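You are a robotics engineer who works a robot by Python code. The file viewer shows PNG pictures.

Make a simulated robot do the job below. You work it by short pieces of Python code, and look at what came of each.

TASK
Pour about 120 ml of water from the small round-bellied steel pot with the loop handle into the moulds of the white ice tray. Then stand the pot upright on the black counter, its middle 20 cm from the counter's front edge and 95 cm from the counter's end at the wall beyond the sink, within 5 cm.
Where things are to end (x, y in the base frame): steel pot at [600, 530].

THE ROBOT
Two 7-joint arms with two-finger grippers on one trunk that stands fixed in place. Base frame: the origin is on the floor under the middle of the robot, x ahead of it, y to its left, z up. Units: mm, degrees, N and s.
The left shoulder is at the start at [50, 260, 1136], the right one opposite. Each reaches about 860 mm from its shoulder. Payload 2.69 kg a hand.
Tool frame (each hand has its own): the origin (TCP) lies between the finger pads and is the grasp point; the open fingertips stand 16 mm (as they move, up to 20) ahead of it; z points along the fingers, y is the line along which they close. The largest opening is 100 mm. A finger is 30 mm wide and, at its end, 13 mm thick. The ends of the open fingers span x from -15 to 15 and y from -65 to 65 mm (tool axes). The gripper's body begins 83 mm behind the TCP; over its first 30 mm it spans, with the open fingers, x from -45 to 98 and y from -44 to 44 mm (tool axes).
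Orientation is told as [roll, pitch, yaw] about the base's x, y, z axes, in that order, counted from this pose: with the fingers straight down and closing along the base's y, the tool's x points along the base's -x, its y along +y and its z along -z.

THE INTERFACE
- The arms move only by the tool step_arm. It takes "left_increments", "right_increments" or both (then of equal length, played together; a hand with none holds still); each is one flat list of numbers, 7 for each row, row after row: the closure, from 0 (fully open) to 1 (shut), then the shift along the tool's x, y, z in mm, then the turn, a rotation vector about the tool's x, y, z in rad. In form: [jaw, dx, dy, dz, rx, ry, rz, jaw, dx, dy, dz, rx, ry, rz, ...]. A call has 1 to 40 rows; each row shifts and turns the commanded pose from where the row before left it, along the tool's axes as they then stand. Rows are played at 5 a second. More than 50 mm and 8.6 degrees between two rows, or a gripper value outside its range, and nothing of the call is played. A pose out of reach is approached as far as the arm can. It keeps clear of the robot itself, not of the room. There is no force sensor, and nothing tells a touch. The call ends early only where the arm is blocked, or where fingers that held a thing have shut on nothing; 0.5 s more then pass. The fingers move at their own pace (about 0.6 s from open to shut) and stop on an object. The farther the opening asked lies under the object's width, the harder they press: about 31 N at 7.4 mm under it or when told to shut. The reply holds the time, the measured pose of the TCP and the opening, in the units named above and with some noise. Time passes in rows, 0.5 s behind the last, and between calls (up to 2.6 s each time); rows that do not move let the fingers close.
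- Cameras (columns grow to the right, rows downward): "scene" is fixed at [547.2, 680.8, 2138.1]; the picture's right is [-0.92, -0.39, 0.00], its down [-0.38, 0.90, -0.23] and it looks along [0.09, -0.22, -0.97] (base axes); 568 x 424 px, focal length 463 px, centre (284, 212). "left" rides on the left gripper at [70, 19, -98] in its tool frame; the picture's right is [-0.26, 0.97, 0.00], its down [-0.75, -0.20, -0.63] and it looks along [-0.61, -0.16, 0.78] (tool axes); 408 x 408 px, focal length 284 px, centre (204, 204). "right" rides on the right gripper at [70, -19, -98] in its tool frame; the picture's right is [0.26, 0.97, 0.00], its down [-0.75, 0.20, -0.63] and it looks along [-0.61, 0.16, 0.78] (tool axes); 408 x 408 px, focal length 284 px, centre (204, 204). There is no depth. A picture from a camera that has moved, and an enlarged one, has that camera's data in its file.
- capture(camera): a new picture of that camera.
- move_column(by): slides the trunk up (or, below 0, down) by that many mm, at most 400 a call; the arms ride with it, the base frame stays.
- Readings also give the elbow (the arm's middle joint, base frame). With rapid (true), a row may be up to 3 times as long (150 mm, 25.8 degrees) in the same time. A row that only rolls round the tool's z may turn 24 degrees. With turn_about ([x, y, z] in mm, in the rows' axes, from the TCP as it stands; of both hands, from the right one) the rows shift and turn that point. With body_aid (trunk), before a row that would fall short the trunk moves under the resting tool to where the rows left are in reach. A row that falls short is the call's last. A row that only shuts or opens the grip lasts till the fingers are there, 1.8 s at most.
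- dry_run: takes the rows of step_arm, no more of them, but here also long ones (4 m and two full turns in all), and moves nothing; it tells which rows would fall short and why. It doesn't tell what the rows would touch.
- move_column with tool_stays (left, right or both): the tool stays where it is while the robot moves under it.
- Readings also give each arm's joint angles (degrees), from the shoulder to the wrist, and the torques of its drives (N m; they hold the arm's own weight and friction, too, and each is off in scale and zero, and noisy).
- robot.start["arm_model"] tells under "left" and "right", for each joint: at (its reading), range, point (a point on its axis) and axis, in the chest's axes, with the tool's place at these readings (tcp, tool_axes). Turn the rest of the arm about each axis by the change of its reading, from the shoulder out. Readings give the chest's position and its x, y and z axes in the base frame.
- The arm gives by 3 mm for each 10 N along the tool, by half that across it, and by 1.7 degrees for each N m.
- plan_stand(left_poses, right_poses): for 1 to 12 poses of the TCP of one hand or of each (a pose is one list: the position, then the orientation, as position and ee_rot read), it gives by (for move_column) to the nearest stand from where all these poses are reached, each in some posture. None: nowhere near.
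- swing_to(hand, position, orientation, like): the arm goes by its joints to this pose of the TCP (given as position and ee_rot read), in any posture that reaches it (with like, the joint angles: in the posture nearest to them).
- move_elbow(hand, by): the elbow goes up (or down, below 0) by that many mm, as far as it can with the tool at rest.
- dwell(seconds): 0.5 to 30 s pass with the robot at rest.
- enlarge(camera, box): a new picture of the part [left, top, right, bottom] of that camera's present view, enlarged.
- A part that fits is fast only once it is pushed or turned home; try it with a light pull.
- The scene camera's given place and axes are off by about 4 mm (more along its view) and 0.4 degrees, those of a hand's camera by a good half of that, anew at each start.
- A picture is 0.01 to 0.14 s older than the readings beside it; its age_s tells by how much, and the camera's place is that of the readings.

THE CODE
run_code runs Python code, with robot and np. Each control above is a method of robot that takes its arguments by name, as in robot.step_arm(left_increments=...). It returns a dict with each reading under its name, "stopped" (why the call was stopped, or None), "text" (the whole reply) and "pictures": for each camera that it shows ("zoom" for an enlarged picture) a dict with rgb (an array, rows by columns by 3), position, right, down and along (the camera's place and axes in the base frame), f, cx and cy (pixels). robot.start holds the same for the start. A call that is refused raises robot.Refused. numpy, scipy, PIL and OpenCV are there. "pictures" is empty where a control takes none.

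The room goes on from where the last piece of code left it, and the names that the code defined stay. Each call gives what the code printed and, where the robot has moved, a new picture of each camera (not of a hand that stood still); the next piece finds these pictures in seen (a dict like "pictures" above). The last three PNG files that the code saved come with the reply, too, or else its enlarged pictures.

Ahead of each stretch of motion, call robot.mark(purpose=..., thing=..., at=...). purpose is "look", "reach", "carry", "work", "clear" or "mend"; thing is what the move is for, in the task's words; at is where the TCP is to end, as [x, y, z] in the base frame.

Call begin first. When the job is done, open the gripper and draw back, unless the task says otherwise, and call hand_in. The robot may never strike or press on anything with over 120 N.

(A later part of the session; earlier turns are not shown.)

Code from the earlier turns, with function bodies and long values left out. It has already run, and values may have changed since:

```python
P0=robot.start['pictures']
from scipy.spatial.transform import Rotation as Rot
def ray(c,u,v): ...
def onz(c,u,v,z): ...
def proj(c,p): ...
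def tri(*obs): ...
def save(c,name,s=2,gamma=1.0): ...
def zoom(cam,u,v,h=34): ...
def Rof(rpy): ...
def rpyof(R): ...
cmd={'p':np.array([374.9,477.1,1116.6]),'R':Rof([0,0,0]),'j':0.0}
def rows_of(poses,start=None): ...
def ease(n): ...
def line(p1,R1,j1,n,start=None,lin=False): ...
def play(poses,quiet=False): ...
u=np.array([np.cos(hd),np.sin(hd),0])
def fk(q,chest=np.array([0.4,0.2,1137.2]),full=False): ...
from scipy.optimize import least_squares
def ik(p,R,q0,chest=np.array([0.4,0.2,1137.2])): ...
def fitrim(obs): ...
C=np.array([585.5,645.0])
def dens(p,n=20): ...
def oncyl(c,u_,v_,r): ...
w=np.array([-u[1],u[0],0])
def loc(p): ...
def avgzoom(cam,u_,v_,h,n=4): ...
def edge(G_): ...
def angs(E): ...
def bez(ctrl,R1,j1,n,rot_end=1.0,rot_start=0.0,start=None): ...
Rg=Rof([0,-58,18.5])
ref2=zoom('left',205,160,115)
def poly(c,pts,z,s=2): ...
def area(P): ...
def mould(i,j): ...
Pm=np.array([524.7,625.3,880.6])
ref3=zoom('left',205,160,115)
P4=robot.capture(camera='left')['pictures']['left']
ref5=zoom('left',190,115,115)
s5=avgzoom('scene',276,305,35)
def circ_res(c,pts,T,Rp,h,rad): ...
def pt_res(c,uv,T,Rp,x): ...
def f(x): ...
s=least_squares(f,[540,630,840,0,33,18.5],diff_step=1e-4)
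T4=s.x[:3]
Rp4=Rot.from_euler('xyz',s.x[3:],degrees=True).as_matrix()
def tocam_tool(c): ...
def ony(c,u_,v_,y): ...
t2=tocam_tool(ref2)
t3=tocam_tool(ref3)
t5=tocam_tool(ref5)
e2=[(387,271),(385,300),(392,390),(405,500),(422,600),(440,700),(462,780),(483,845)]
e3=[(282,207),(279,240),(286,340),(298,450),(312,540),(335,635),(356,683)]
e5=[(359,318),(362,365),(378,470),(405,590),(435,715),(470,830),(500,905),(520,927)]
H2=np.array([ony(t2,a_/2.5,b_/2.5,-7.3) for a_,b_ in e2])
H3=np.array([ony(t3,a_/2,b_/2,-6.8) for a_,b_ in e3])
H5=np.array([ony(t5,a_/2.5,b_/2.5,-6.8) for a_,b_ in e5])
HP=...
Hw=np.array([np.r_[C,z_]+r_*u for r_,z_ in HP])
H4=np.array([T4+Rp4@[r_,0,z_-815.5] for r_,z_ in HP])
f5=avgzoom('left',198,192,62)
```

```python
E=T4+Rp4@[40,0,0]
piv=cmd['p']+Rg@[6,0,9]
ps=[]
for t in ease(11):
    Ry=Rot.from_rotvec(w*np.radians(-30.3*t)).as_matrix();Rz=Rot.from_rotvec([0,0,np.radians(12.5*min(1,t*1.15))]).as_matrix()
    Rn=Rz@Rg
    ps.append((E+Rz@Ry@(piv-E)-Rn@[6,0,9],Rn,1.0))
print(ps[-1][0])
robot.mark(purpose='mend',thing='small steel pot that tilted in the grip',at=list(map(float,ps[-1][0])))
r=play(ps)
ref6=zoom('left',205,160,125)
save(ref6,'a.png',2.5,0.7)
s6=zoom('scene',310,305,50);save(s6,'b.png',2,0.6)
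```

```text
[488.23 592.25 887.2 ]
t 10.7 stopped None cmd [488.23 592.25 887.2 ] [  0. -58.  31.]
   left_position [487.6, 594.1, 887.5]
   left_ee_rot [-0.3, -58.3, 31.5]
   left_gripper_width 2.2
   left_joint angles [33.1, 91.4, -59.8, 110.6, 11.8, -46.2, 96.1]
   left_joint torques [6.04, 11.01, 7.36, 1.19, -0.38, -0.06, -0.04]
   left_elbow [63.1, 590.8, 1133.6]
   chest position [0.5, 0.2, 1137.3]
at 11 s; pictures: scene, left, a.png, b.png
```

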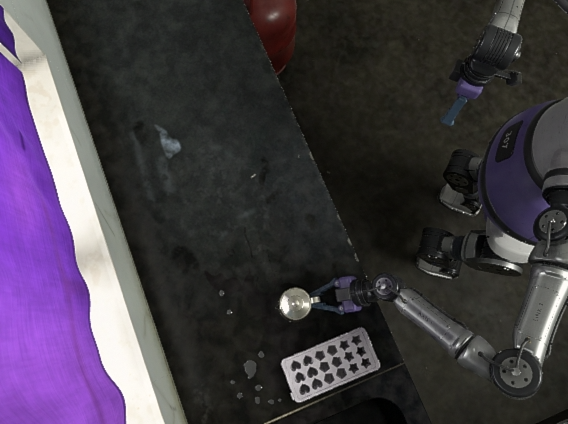

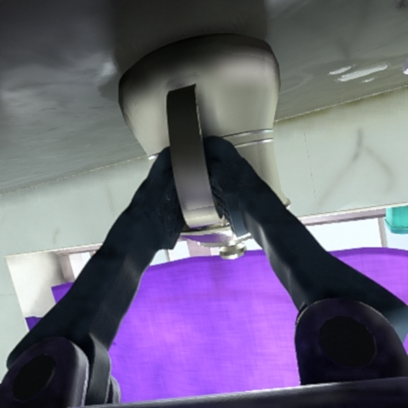

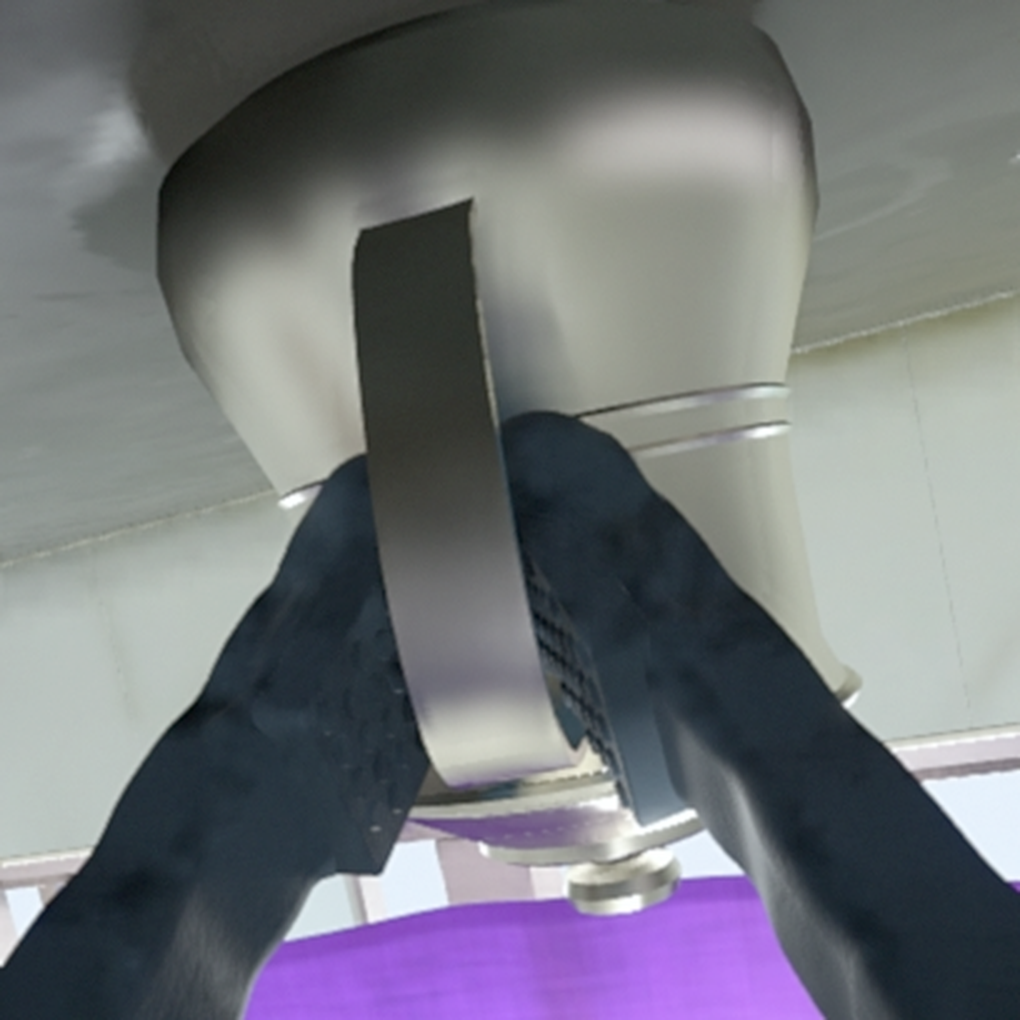

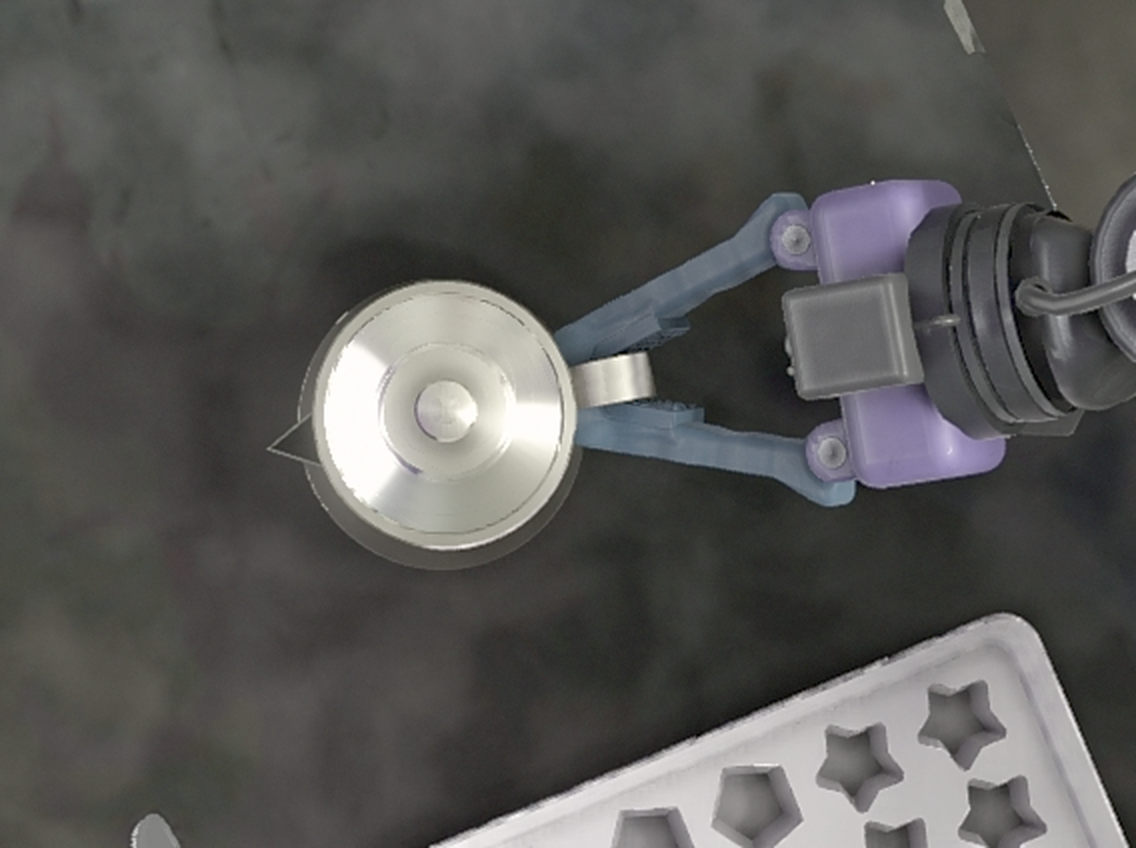

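```python
c_=onz(s6,446/2,415/2,903);sp=onz(s6,267/2,450/2,897);he=onz(s6,651/2,375/2,887)
print(c_,sp,he,np.degrees(np.arctan2(*(sp-he)[[1,0]])))
robot.mark(purpose='mend',thing='small steel pot, new grip on its neck',at=[float(c_[0]),float(c_[1]),874])
p_=cmd['p']+[-1,1,0]
r=play([(p_,cmd['R'],0.25),(p_,cmd['R'],0.0)])
s7=zoom('scene',310,305,50);save(s7,'b.png',2,0.6)
ref7=zoom('left',205,160,150);save(ref7,'a.png',2.5,0.7)
```

```text
[538.73 622.95 903.  ] [585.65 654.12 897.  ] [484.16 585.76 887.  ] 33.96128469285459
t 11.7 stopped None cmd [487.23 593.25 887.2 ] [  0. -58.  31.]
   left_position [486.5, 593.3, 887.3]
   left_ee_rot [-0.4, -58.2, 31.5]
   left_gripper_width 99.6
   left_joint angles [33.1, 91.6, -59.7, 110.5, 12.2, -45.9, 95.9]
   left_joint torques [6.35, 10.64, 7.83, 0.13, -0.69, -0.01, -0.02]
   left_elbow [61.7, 590.2, 1133.2]
   chest position [0.4, 0.2, 1137.2]
at 12 s; pictures: scene, left, b.png, a.png
```

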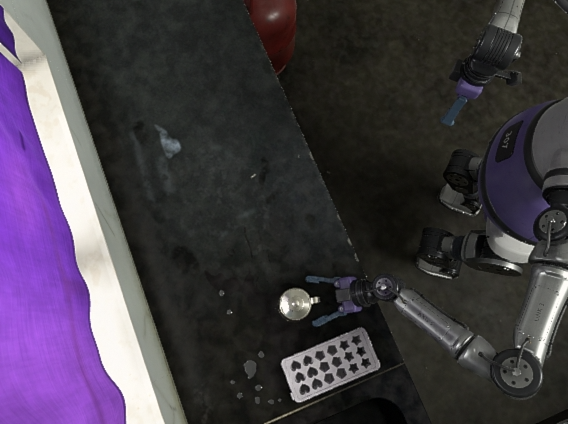

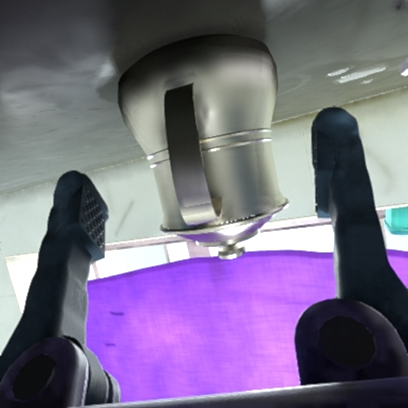

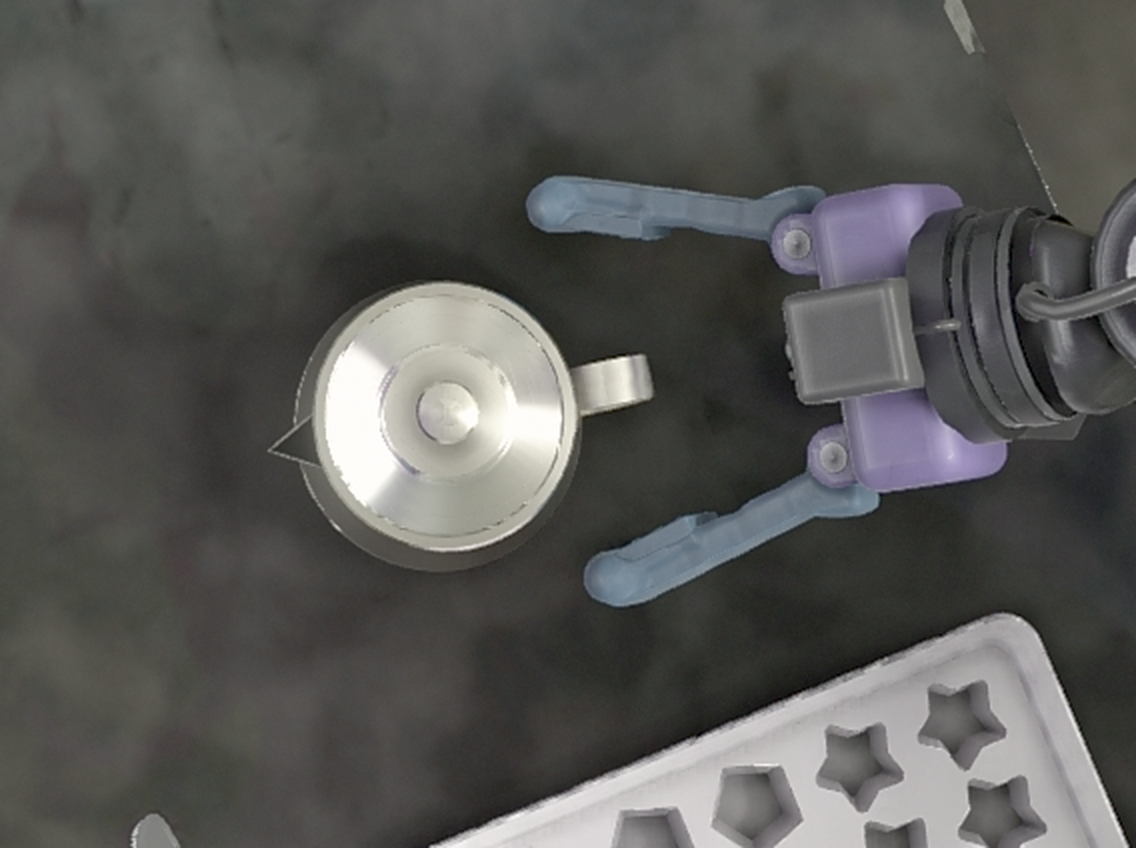

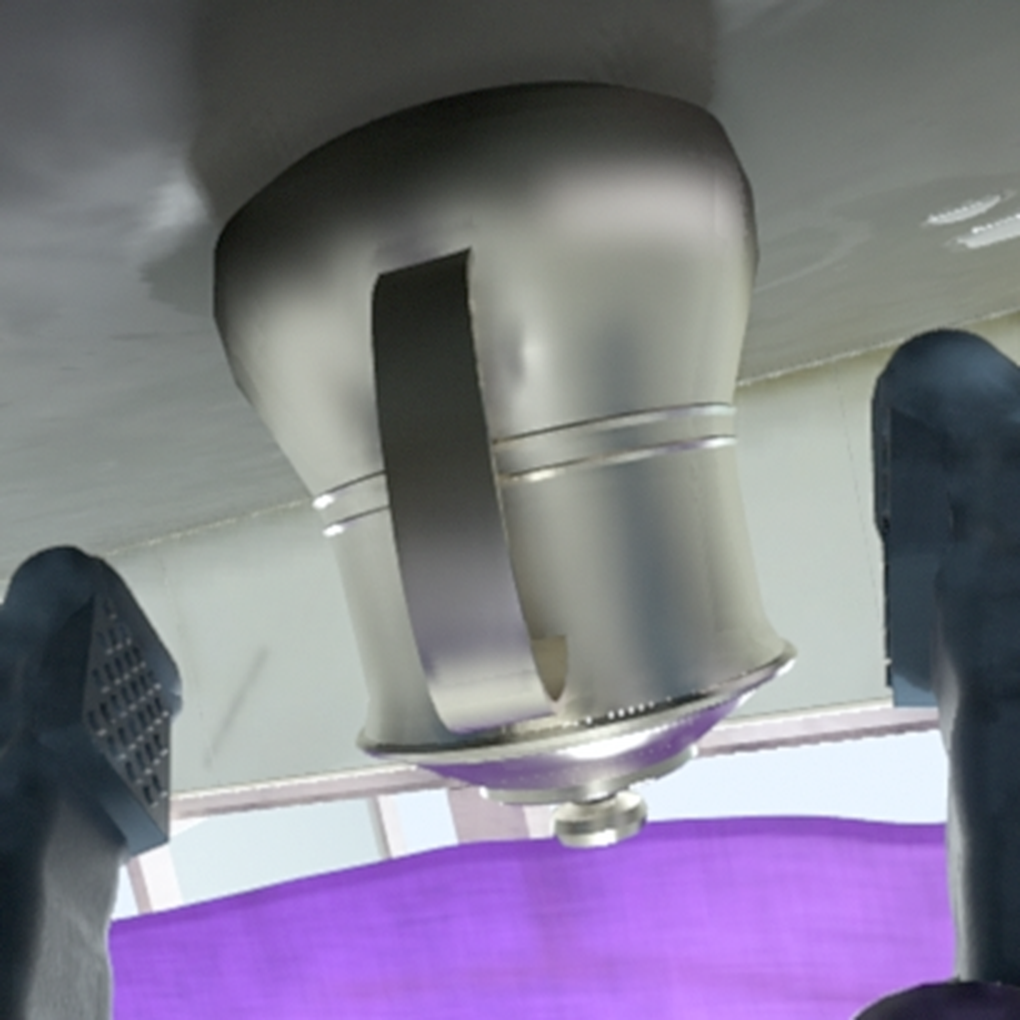

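```python
c_=onz(s7,447.5/2,416.5/2,903);sp=onz(s7,269/2,451/2,897);he=onz(s7,650/2,376/2,887)
hd2=np.degrees(np.arctan2(*(sp-he)[[1,0]]));print(c_,hd2)
ft=np.array([486.8,593.3,887.3])+Rof([-0.3,-58.2,31.4])@[-9,0,9]
fs=onz(s7,580.5/2,391.5/2,ft[2]);u2=np.array([np.cos(np.radians(hd2)),np.sin(np.radians(hd2)),0]);w2=np.array([-u2[1],u2[0],0])
print('scene-robot offset',fs-ft,(fs-ft)@u2,(fs-ft)@w2)
k=onz(ref7,601/2.5,826/2.5,927);print('knob by hand cam, lateral',(k-c_)@w2)
G2=np.r_[c_[:2],871.5]-2*u2+2.0*w2
Rg2=Rof([0,-58,hd2])
robot.mark(purpose='mend',thing='small steel pot, new grip on its neck',at=list(map(float,G2)))
r=play(bez([G2-25*u2+[0,0,5],G2],Rg2,0.0,7,rot_end=0.7))
s8=zoom('scene',305,305,40);save(s8,'b.png',2,0.6)
ref8=robot.capture(camera='left')['pictures']['left'];save(ref8,'a.png',2.5,0.7)
```

```text
[538.13 623.19 903.  ] 34.04358120013585
scene-robot offset [ 5.31 -0.41  0.  ] 4.169383953877029 -3.316613416283431
knob by hand cam, lateral 3.9038355344130786
t 13.5 stopped None cmd [535.35 623.73 871.5 ] [  0.   -58.    34.04]
   left_position [536.0, 623.5, 872.7]
   left_ee_rot [-0.3, -57.9, 34.2]
   left_gripper_width 99.6
   left_joint angles [36.0, 81.9, -57.2, 97.0, 16.4, -45.0, 86.6]
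   left_joint torques [8.9, 10.44, 8.22, 0.53, -0.67, 0.2, -0.02]
   left_elbow [96.6, 586.8, 1092.1]
   chest position [0.4, 0.2, 1137.2]
at 13 s; pictures: scene, left, b.png, a.png
```

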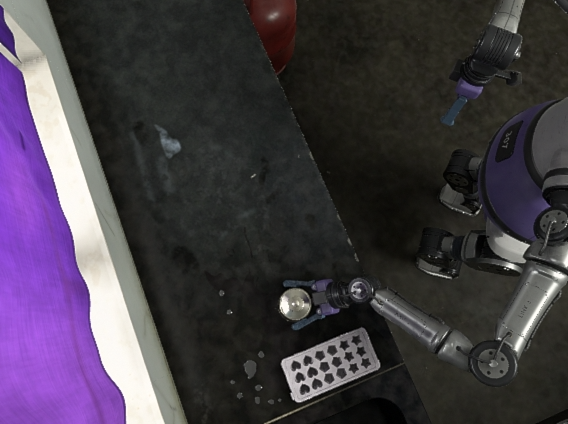

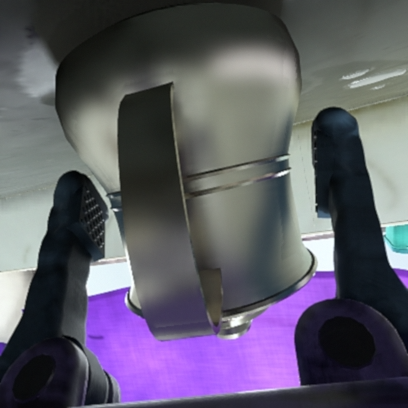

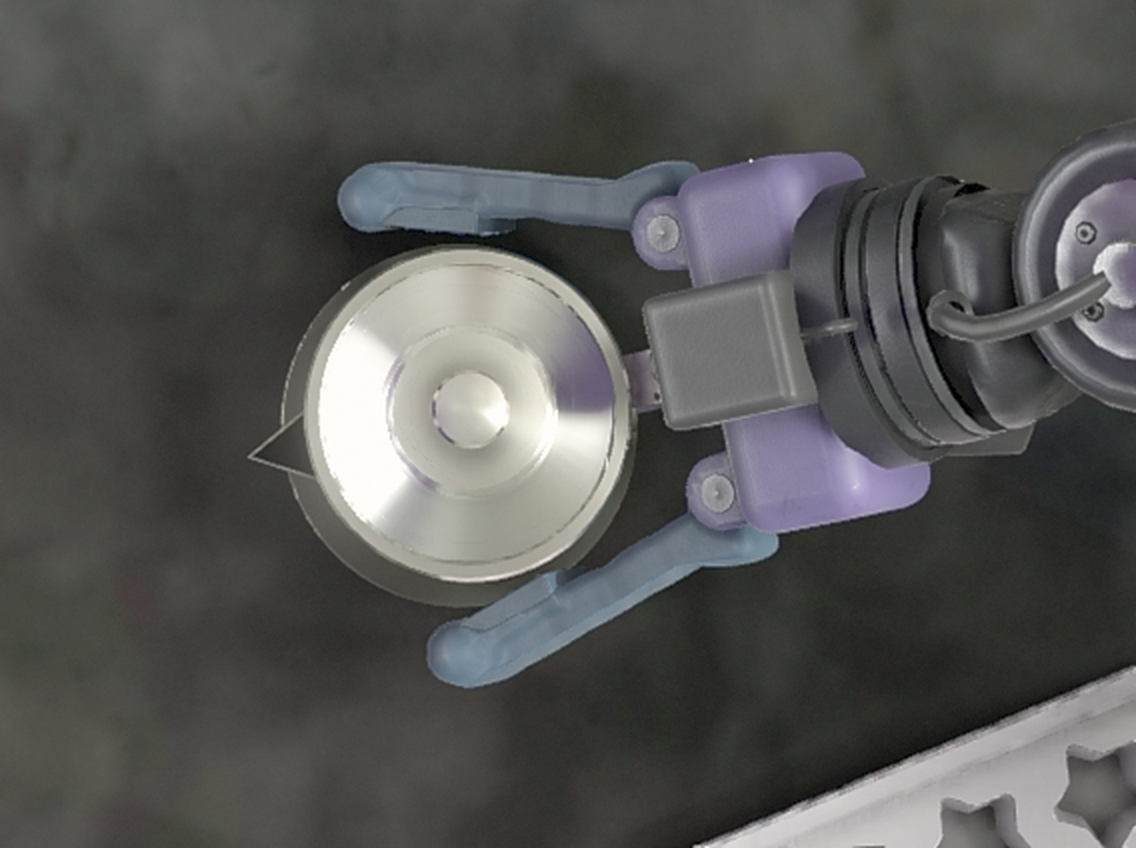

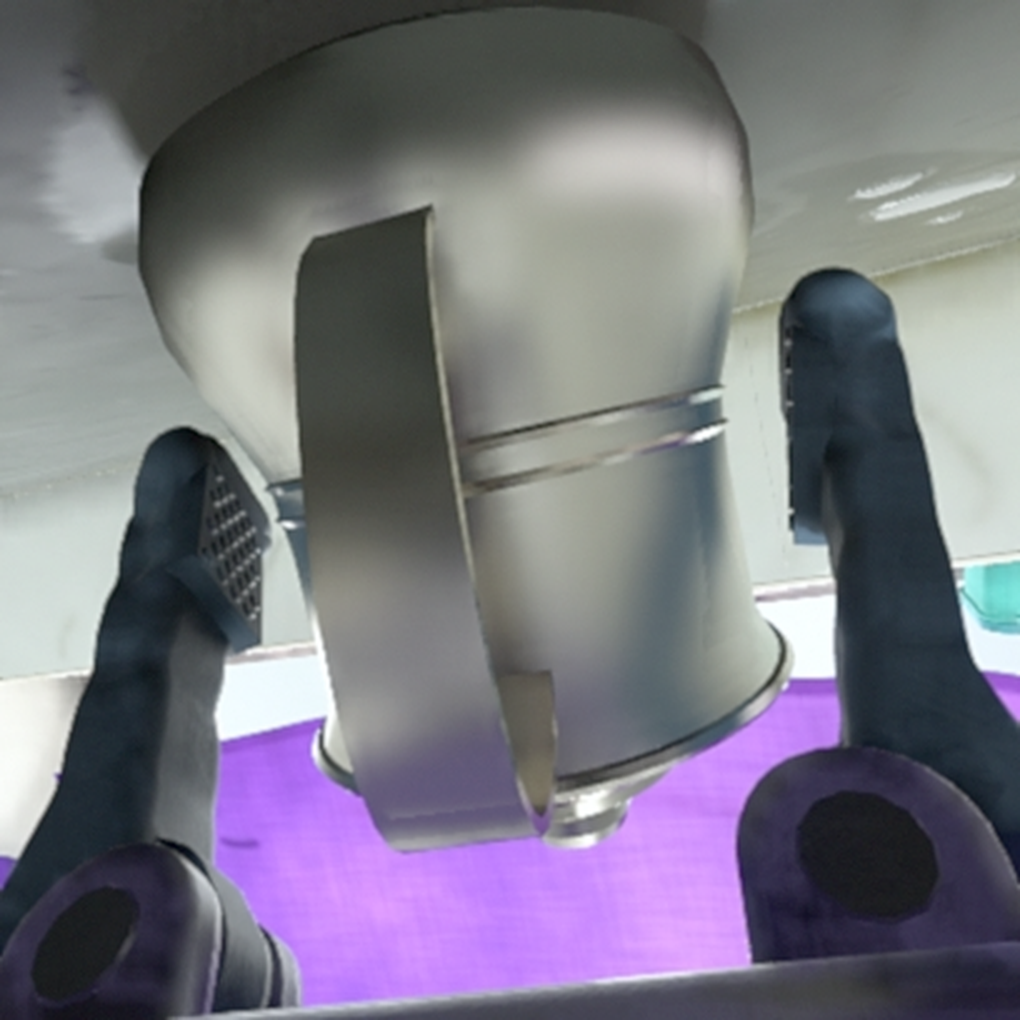

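```python
r=play([(G2,Rg2,0.18),(G2,Rg2,0.3),(G2,Rg2,1.0)])
ref9=robot.capture(camera='left')['pictures']['left']
s9=zoom('scene',305,305,40)
robot.mark(purpose='carry',thing='small steel pot',at=list(map(float,G2+[0,0,25])))
r=play(line(G2+[0,0,25],Rg2,1.0,5))
ref10=robot.capture(camera='left')['pictures']['left']
s10=zoom('scene',305,305,40)
save(np.hstack([ref9['rgb'],ref10['rgb']]),'a.png',2,0.7)
save(np.hstack([s9['rgb'],s10['rgb']]),'b.png',1.5,0.6)
```

```text
t 14.6 stopped None cmd [535.35 623.73 871.5 ] [ -0.   -58.    34.04]
   left_position [536.0, 623.6, 872.9]
   left_ee_rot [-0.2, -57.9, 34.2]
   left_gripper_width 78.5
   left_joint angles [36.0, 81.9, -57.1, 97.0, 16.4, -45.0, 86.5]
   left_joint torques [8.02, 10.69, 7.84, 0.86, -0.66, 0.17, 0.02]
   left_elbow [96.6, 586.8, 1092.1]
   chest position [0.4, 0.2, 1137.2]
t 16.1 stopped None cmd [535.35 623.73 896.5 ] [  0.   -58.    34.04]
   left_position [535.3, 623.2, 896.8]
   left_ee_rot [-0.3, -57.9, 34.3]
   left_gripper_width 78.5
   left_joint angles [37.6, 83.6, -55.8, 98.9, 20.4, -46.4, 83.1]
   left_joint torques [9.03, 11.76, 9.57, 0.99, -1.19, 0.19, 0.08]
   left_elbow [91.7, 587.2, 1101.0]
   chest position [0.6, 0.4, 1137.2]
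at 16 s; pictures: scene, left, a.png, b.png
```

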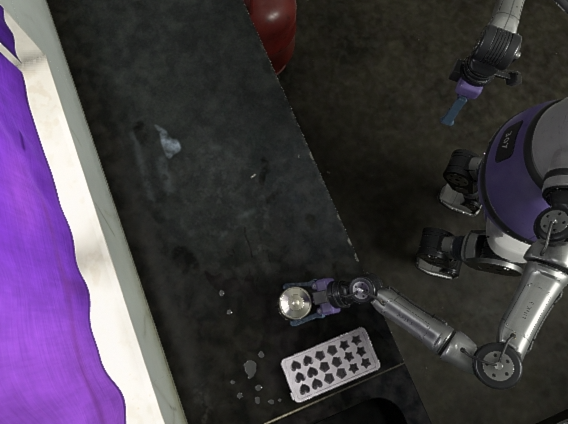

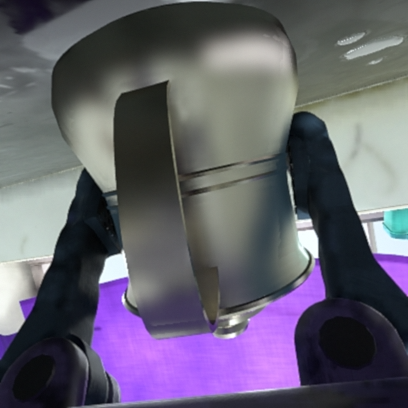

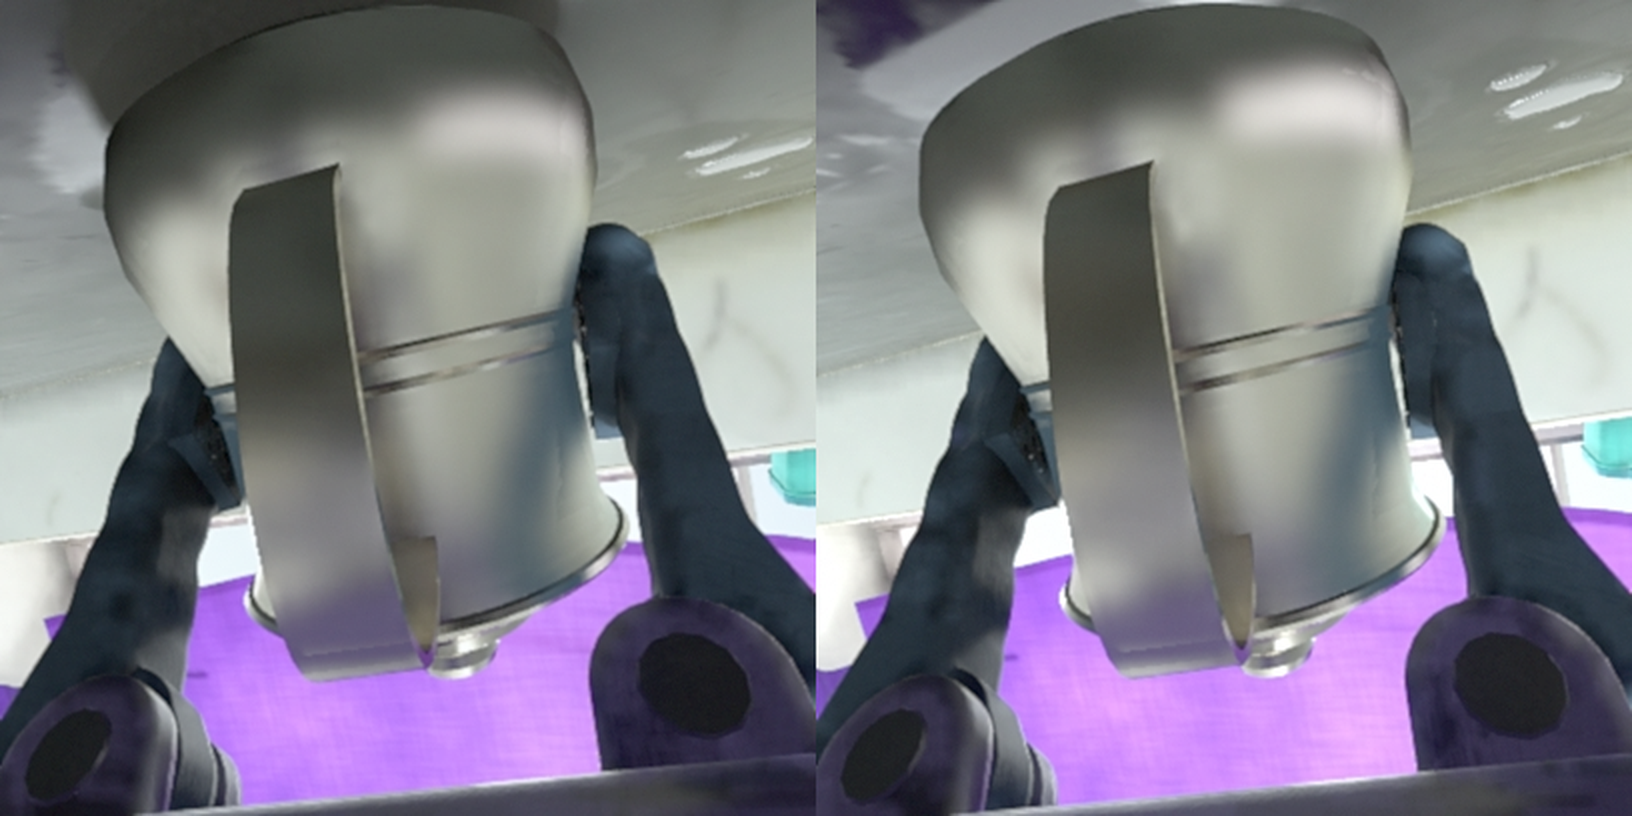

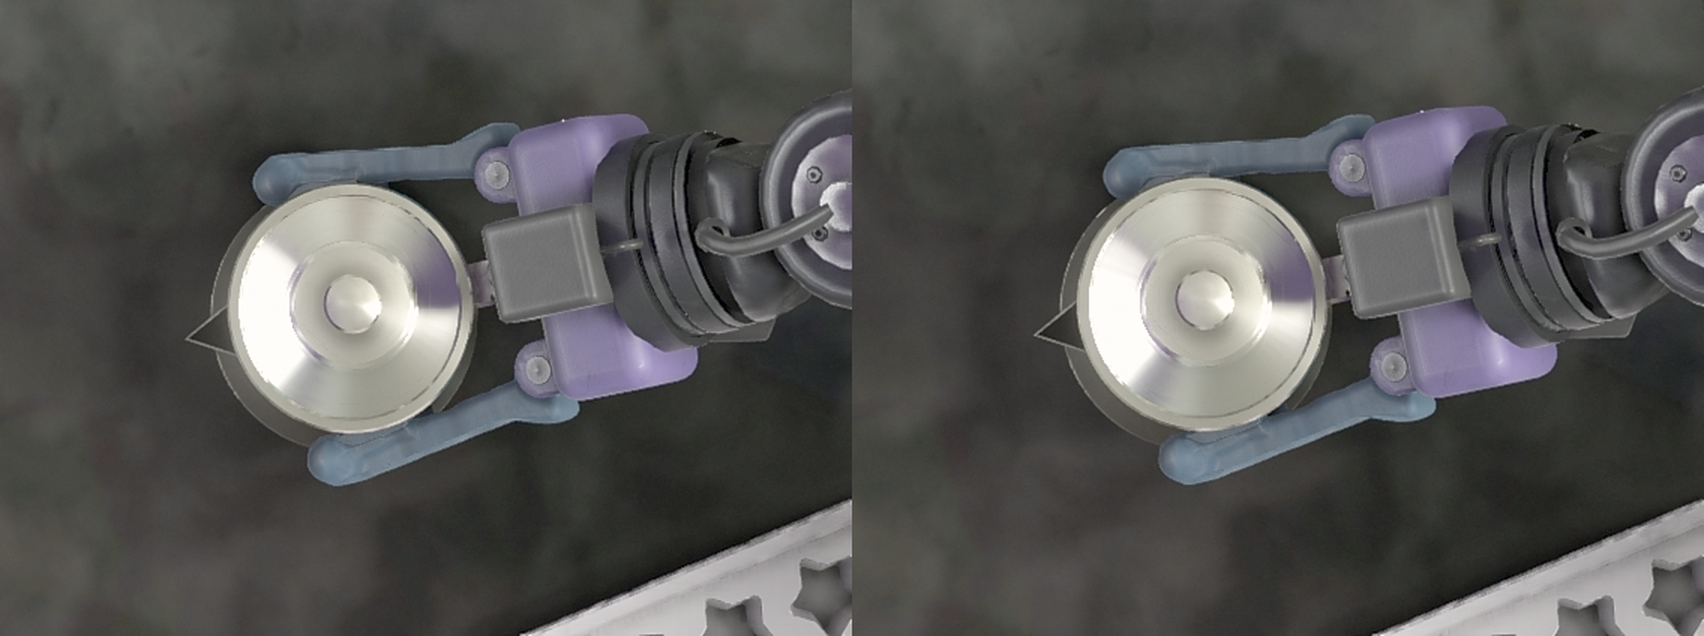

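```python
TCPp=np.array([-1.0,0,58.0]);LIP=np.array([56.5,0,82.])
Rtp=Rof([0,-58,0])  # tool axes in pot frame
def Rpot(hd_,tilt): return Rot.from_euler('yz',[tilt,hd_],degrees=True).as_matrix()
lip_now=cmd['p']+Rpot(hd2,0)@(LIP-TCPp)
OFF=onz(s10,(1034-852)/1.5,335/1.5,lip_now[2])-lip_now;print('scene minus robot',OFF)
PH=np.array([0,2,5,8,11,14,17,20,23,26,29,32,35,38,41,44,47,50,55,65,75,82,88.])
PR=np.array([40,42.6,45.3,46.3,47,47.5,47.5,47.3,46.9,46,45.1,44,43,41.8,40.8,39.6,38.4,37.8,37.4,37,37,37.5,39.])
gx,gy,gz=np.meshgrid(np.arange(-47.5,48,1.),np.arange(-47.5,48,1.),np.arange(1.5,88,1.),indexing='ij')
ins=np.hypot(gx,gy)<np.interp(gz,PH,PR)-1
VX,VZ=gx[ins],gz[ins]
def Vol(t,lip=LIP):
    t=np.radians(t);return np.sum(VZ*np.cos(t)-VX*np.sin(t)<lip[2]*np.cos(t)-lip[0]*np.sin(t))/1000
def lipdrop(t):
    t=np.radians(t);return LIP[2]*np.cos(t)-LIP[0]*np.sin(t)-np.min(PH*np.cos(t)-PR*np.sin(t))
for t in range(20,86,5): print(t,Vol(t),Vol(t,[38,0,87]),round(lipdrop(t),1))
def pour_pose(xy,hd_,tilt,lead=5,clear=851.,zmin=858):
    Rp=Rpot(hd_,tilt);uu=np.array([np.cos(np.radians(hd_)),np.sin(np.radians(hd_)),0])
    lip=np.array([xy[0],xy[1],max(clear+lipdrop(tilt),zmin)])-OFF-lead*uu
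    return (lip+Rp@(TCPp-LIP),Rp@Rtp,1.0)
q=np.array(r['left_joint angles'])
for (i,j,t) in [(1,1,25),(1,1,40),(1,1,55),(0,2,55),(0,0,55),(1,1,65),(3,1,65),(4,1,75),(5,2,80)]:
    p_,R_,_=pour_pose(mould(i,j),40,t);q,e=ik(p_,R_,q);print(i,j,t,p_,q,round(e,1))
print(robot.dry_run(left_increments=rows_of([pour_pose(mould(i,j),40,t) for (i,j,t) in [(1,1,25),(1,1,40),(1,1,55),(0,2,55),(0,0,55),(1,1,65),(3,1,65),(4,1,75),(5,2,80)]]))['text'])
```

```text
scene minus robot [ 3.86 -2.97  0.  ]
20 334.938 383.358 71.4
25 309.478 367.382 67.3
30 278.368 349.51 62.8
35 239.05 327.856 57.7
40 194.002 299.522 52.3
45 149.242 265.798 46.7
50 110.748 223.524 40.9
55 78.956 183.908 35.0
60 53.284 147.866 28.8
65 32.856 115.446 22.4
70 17.198 86.644 15.8
75 6.25 61.382 9.3
80 0.42 39.474 3.0
85 0.0 21.418 -3.0
1 1 25 [373.63 726.73 920.89] [ 44.34 108.06 -65.89  96.44  77.83 -41.92  43.02] 0.0
1 1 40 [375.76 728.52 921.92] [ 46.97 100.06 -58.82  84.    89.67 -63.33  27.91] 0.0
1 1 55 [381.   732.91 919.33] [ 54.1   87.31 -54.13  66.09  87.62 -86.5   18.32] 0.0
0 2 55 [384.2  780.57 919.33] [ 60.54  80.24 -53.2   48.95  80.97 -89.65   6.94] 0.0
0 0 55 [428.57 735.5  919.33] [ 62.41  76.42 -53.35  54.11  78.43 -91.24  15.24] 0.0
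1 1 65 [386.04 737.15 915.36] [ 62.7   76.69 -54.    49.18  80.57 -99.92  10.42] 0.0
3 1 65 [335.26 686.9  915.36] [ 57.    93.11 -62.51  75.82  95.72 -91.55  22.92] 0.0
4 1 75 [315.99 666.91 909.63] [ 56.43  91.21 -62.99  73.64  99.   -99.61  22.66] 0.0
5 2 80 [271.81 667.17 910.46] [  54.71   96.2   -66.1    76.01  103.78 -100.69   20.1 ] 0.0
every row is in reach
at 16 s; pictures: scene
```

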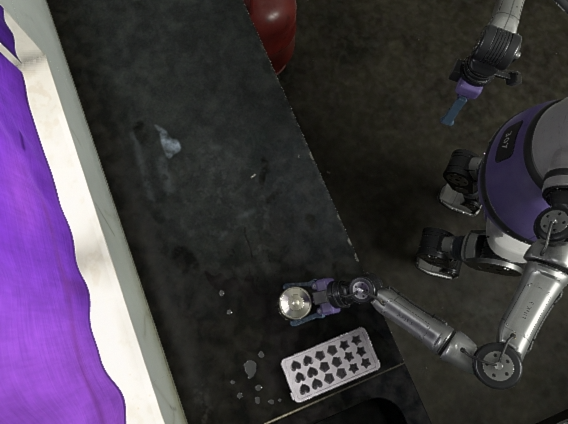

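```python
HD=40
p_,R_,_=pour_pose(mould(1,1),HD,28)
ps=bez([cmd['p']+[-30,20,35],p_+[30,-20,5],p_],R_,1.0,16,rot_start=0.4)
robot.mark(purpose='carry',thing='small steel pot, to above the ice tray',at=list(map(float,p_)))
r=play(ps)
def look(tag=None):
    global lf,st
    lf=robot.capture(camera='left')['pictures']['left']
    st=avgzoom('scene',325,364,45,3)
    save(st,'b.png',2,0.8)
    save(np.hstack([ref10['rgb'],lf['rgb']]),'a.png',1.5,0.7)
look()
def lipnow():
    Rp=cmd['R']@Rtp.T;return cmd['p']+Rp@(LIP-TCPp)+OFF
print(proj(st,lipnow())*2,proj(st,np.r_[lipnow()[:2],835])*2)
```

```text
t 19.6 stopped None cmd [373.8  726.87 921.46] [  0. -30.  40.]
   left_position [372.6, 727.3, 922.1]
   left_ee_rot [0.0, -30.0, 40.0]
   left_gripper_width 78.5
   left_joint angles [26.9, 110.4, -53.8, 94.5, 86.9, -39.1, 40.2]
   left_joint torques [4.55, 14.71, 8.6, -2.82, -0.32, 0.65, 0.0]
   left_elbow [14.3, 574.8, 1231.8]
   chest position [0.6, 0.5, 1137.7]
[482.59 522.55] [463.52 492.15]
at 20 s; pictures: scene, left, b.png, a.png
```

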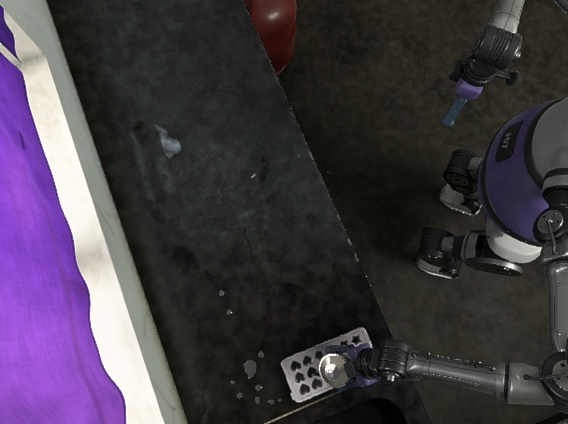

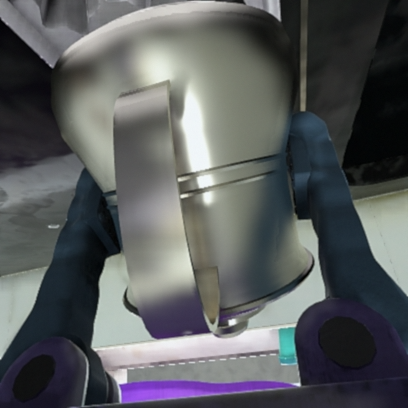

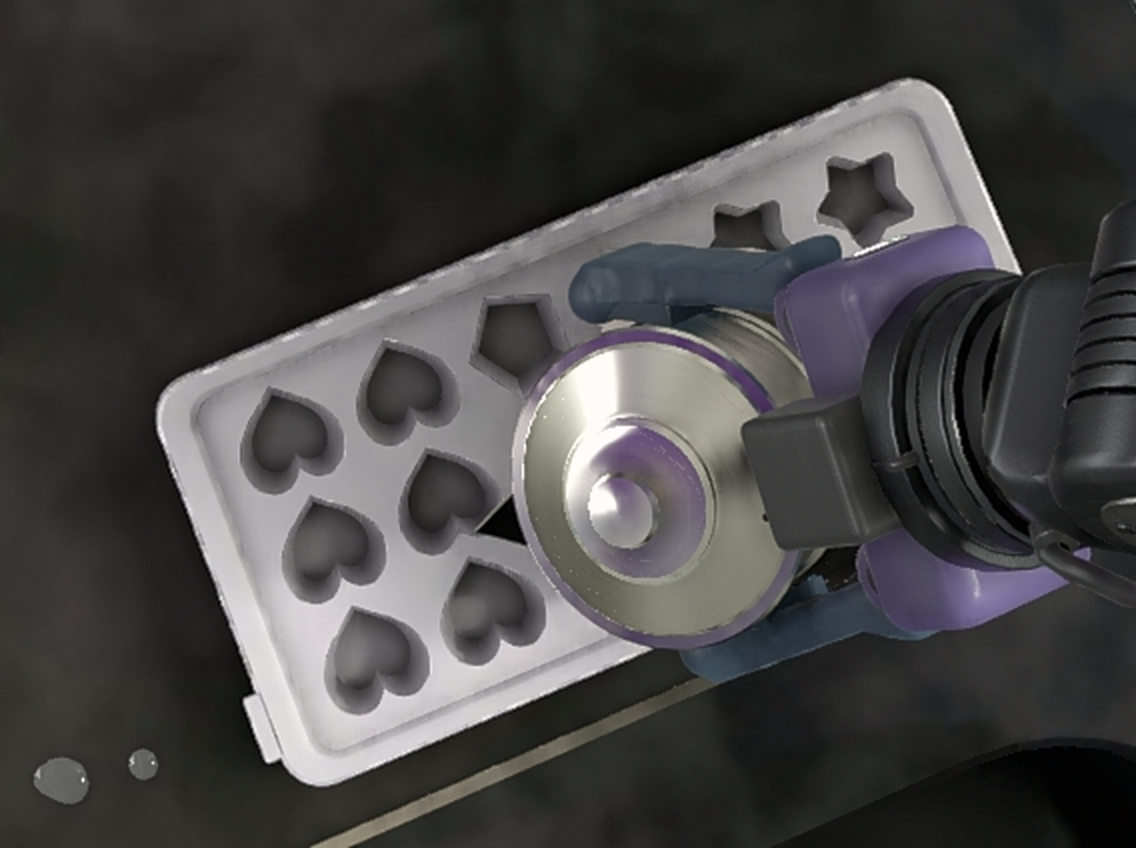

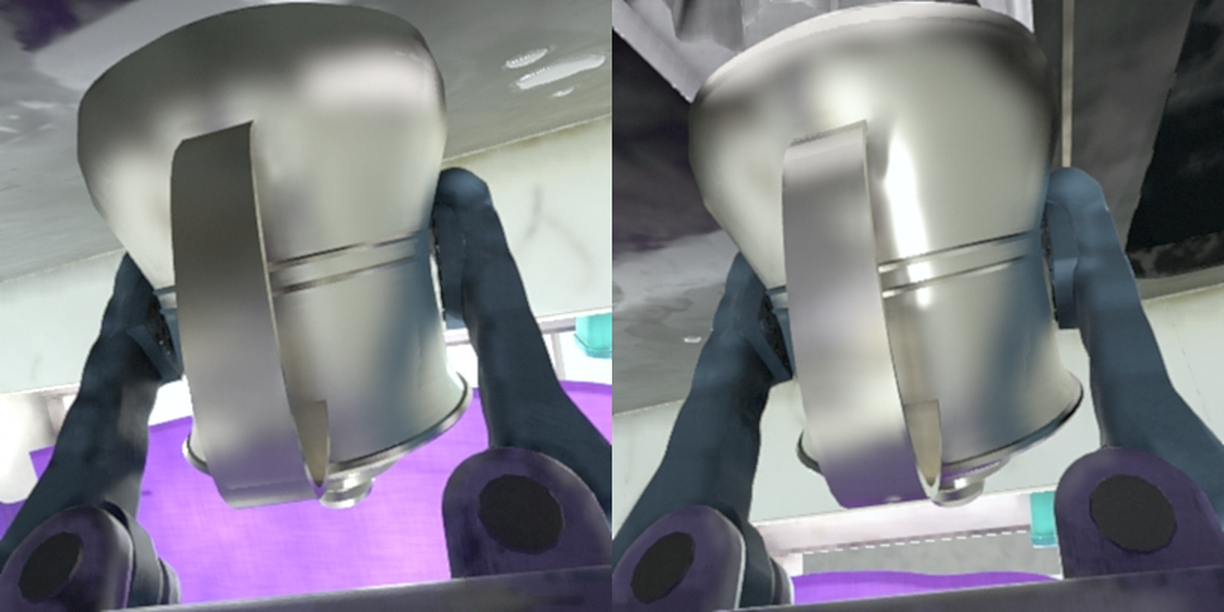

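```python
OFF=OFF+(onz(st,472/2,532/2,lipnow()[2])-lipnow());print(OFF)
st28=st
PS={'xy':mould(1,1)[:2].copy(),'t':28.}
def pour_to(xy,t,n,hold=0,lin=False,**k):
    xy=np.array(xy[:2],float);ts=np.arange(1,n+1)/n if lin else ease(n)
    ps=[pour_pose(PS['xy']+(xy-PS['xy'])*s_,HD,PS['t']+(t-PS['t'])*s_,**k) for s_ in ts]
    ps+=[ps[-1]]*hold
    r=play(ps);PS['xy']=xy;PS['t']=t;return r
robot.mark(purpose='work',thing='pour water from the steel pot into the ice tray moulds',at=list(map(float,pour_pose(mould(1,1),HD,45)[0])))
r=pour_to(mould(1,1),34,4,lin=True)
look()
```

```text
[5.61 0.28 0.  ]
t 20.8 stopped None cmd [372.77 724.23 922.01] [  0. -24.  40.]
   left_position [371.9, 724.1, 921.8]
   left_ee_rot [-0.2, -24.2, 40.0]
   left_gripper_width 78.5
   left_joint angles [27.0, 108.2, -50.4, 90.9, 93.1, -47.3, 33.6]
   left_joint torques [4.77, 14.83, 8.27, -2.7, -0.33, 0.68, 0.01]
   left_elbow [20.0, 577.9, 1221.5]
   chest position [0.6, 0.5, 1137.7]
at 21 s; pictures: scene, left, b.png, a.png
```

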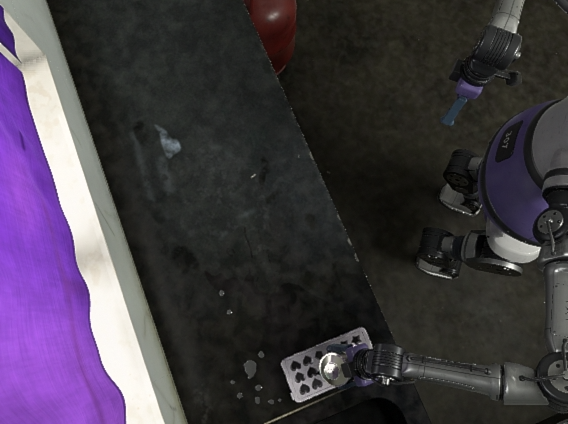

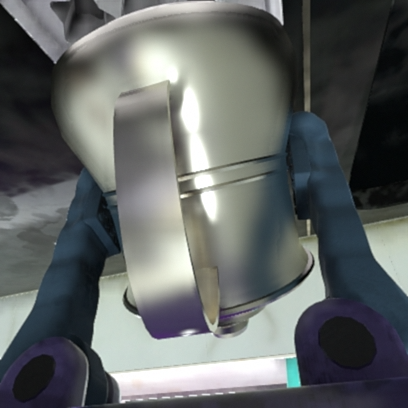

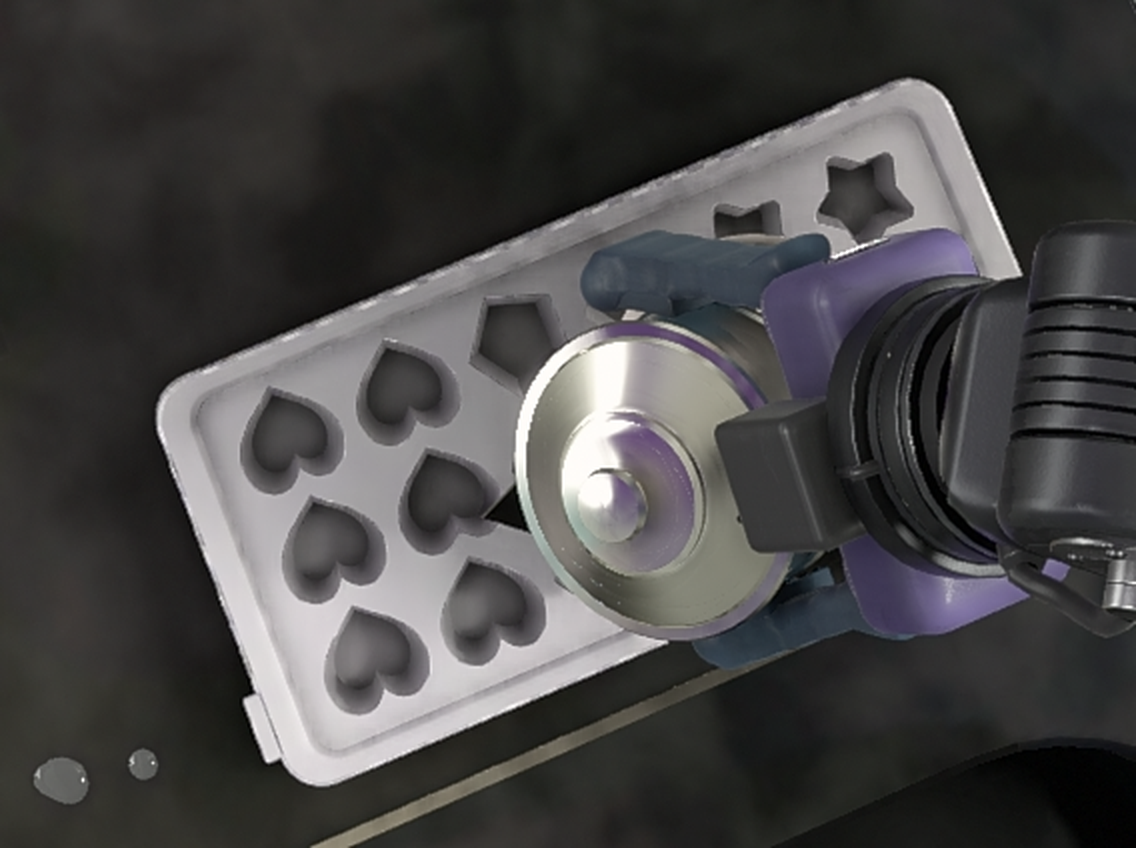

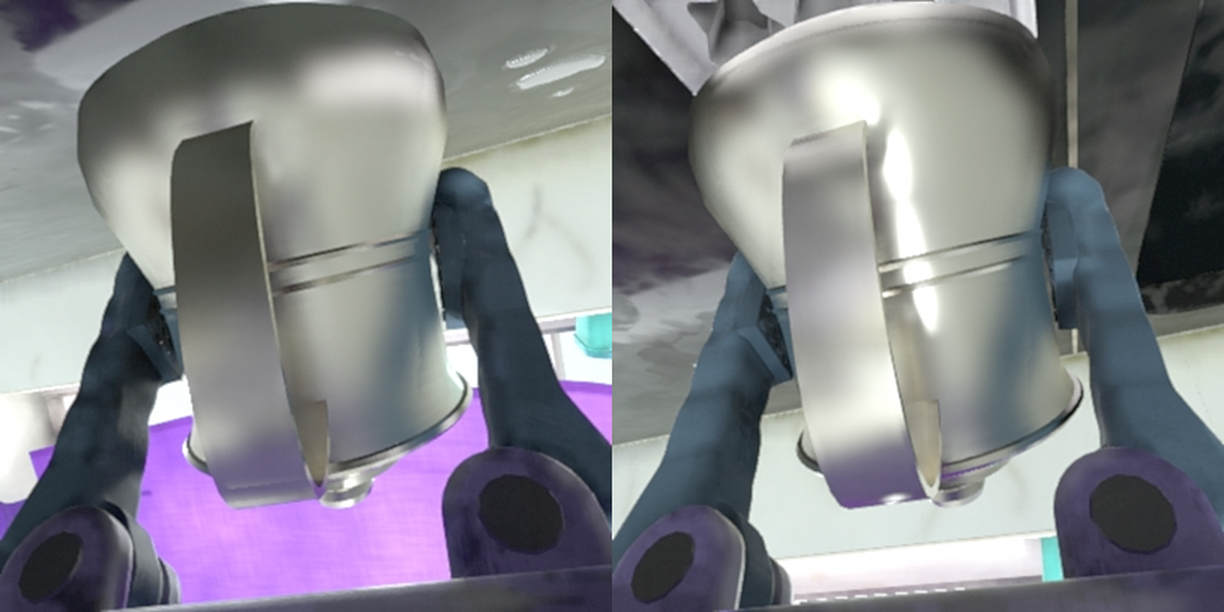

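```python
def mstat(c,i,j,rad=7,z=822):
    p=mould(i,j).copy();p[2]=z;uv=proj(c,p);rr=rad*c['f']/1310
    yy,xx=np.mgrid[:c['rgb'].shape[0],:c['rgb'].shape[1]]
    m=np.hypot(xx+.5-uv[0],yy+.5-uv[1])<rr
    return c['rgb'][m].astype(float)
def deck(c):
    uv=proj(c,mould(0.5,0.5)).astype(int);return c['rgb'][uv[1]-4:uv[1]+5,uv[0]-4:uv[0]+5].reshape(-1,3).mean(0)
def change(a_,b_,i,j):
    A=mstat(a_,i,j)/deck(a_);B=mstat(b_,i,j)/deck(b_);return np.abs(A-B).mean(),(B-A).mean(0)
print(change(st28,st,1,1),change(st28,st,0,1))
hist=[(34,st)]
for t in (37,40,43):
    prev=st
    r=pour_to(mould(1,1),t,2,lin=True);look();hist.append((t,st))
    ch=change(prev,st,1,1);print(t,ch)
    if ch[0]>0.02: break
```

```text
(np.float64(0.009044773495172694), array([0.01, 0.01, 0.01])) (np.float64(0.00936830282957417), array([0.01, 0.01, 0.01]))
t 21.6 stopped None cmd [373.32 724.69 922.  ] [  0. -21.  40.]
   left_position [372.4, 725.0, 921.3]
   left_ee_rot [-0.1, -21.1, 40.0]
   left_gripper_width 78.5
   left_joint angles [26.8, 106.4, -48.2, 88.2, 95.1, -52.0, 30.6]
   left_joint torques [5.93, 15.56, 8.39, -2.25, -0.25, 0.57, 0.06]
   left_elbow [24.9, 580.8, 1212.6]
   chest position [0.6, 0.5, 1137.7]
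37 (np.float64(0.006030708480944008), array([-0., -0., -0.]))
t 22.3 stopped None cmd [374.01 725.27 921.92] [  0. -18.  40.]
   left_position [374.4, 724.1, 921.3]
   left_ee_rot [0.0, -18.1, 40.0]
   left_gripper_width 78.5
   left_joint angles [26.5, 104.2, -45.3, 85.3, 96.1, -57.2, 28.3]
   left_joint torques [5.32, 15.12, 8.66, -2.21, -0.33, 0.51, 0.07]
   left_elbow [35.1, 582.2, 1203.8]
   chest position [0.6, 0.5, 1137.7]
40 (np.float64(0.005377046781611509), array([0., 0., 0.]))
t 23.0 stopped None cmd [374.81 725.94 921.69] [ -0. -15.  40.]
   left_position [374.6, 725.2, 920.5]
   left_ee_rot [-0.3, -14.9, 40.1]
   left_gripper_width 78.5
   left_joint angles [26.1, 101.7, -42.3, 82.2, 96.3, -62.5, 26.2]
   left_joint torques [5.89, 15.58, 8.6, -1.87, -0.23, 0.42, 0.08]
   left_elbow [40.7, 587.7, 1195.6]
   chest position [0.6, 0.5, 1137.7]
43 (np.float64(0.005197857372778405), array([-0., -0., -0.]))
at 23 s; pictures: scene, left, b.png, a.png
```

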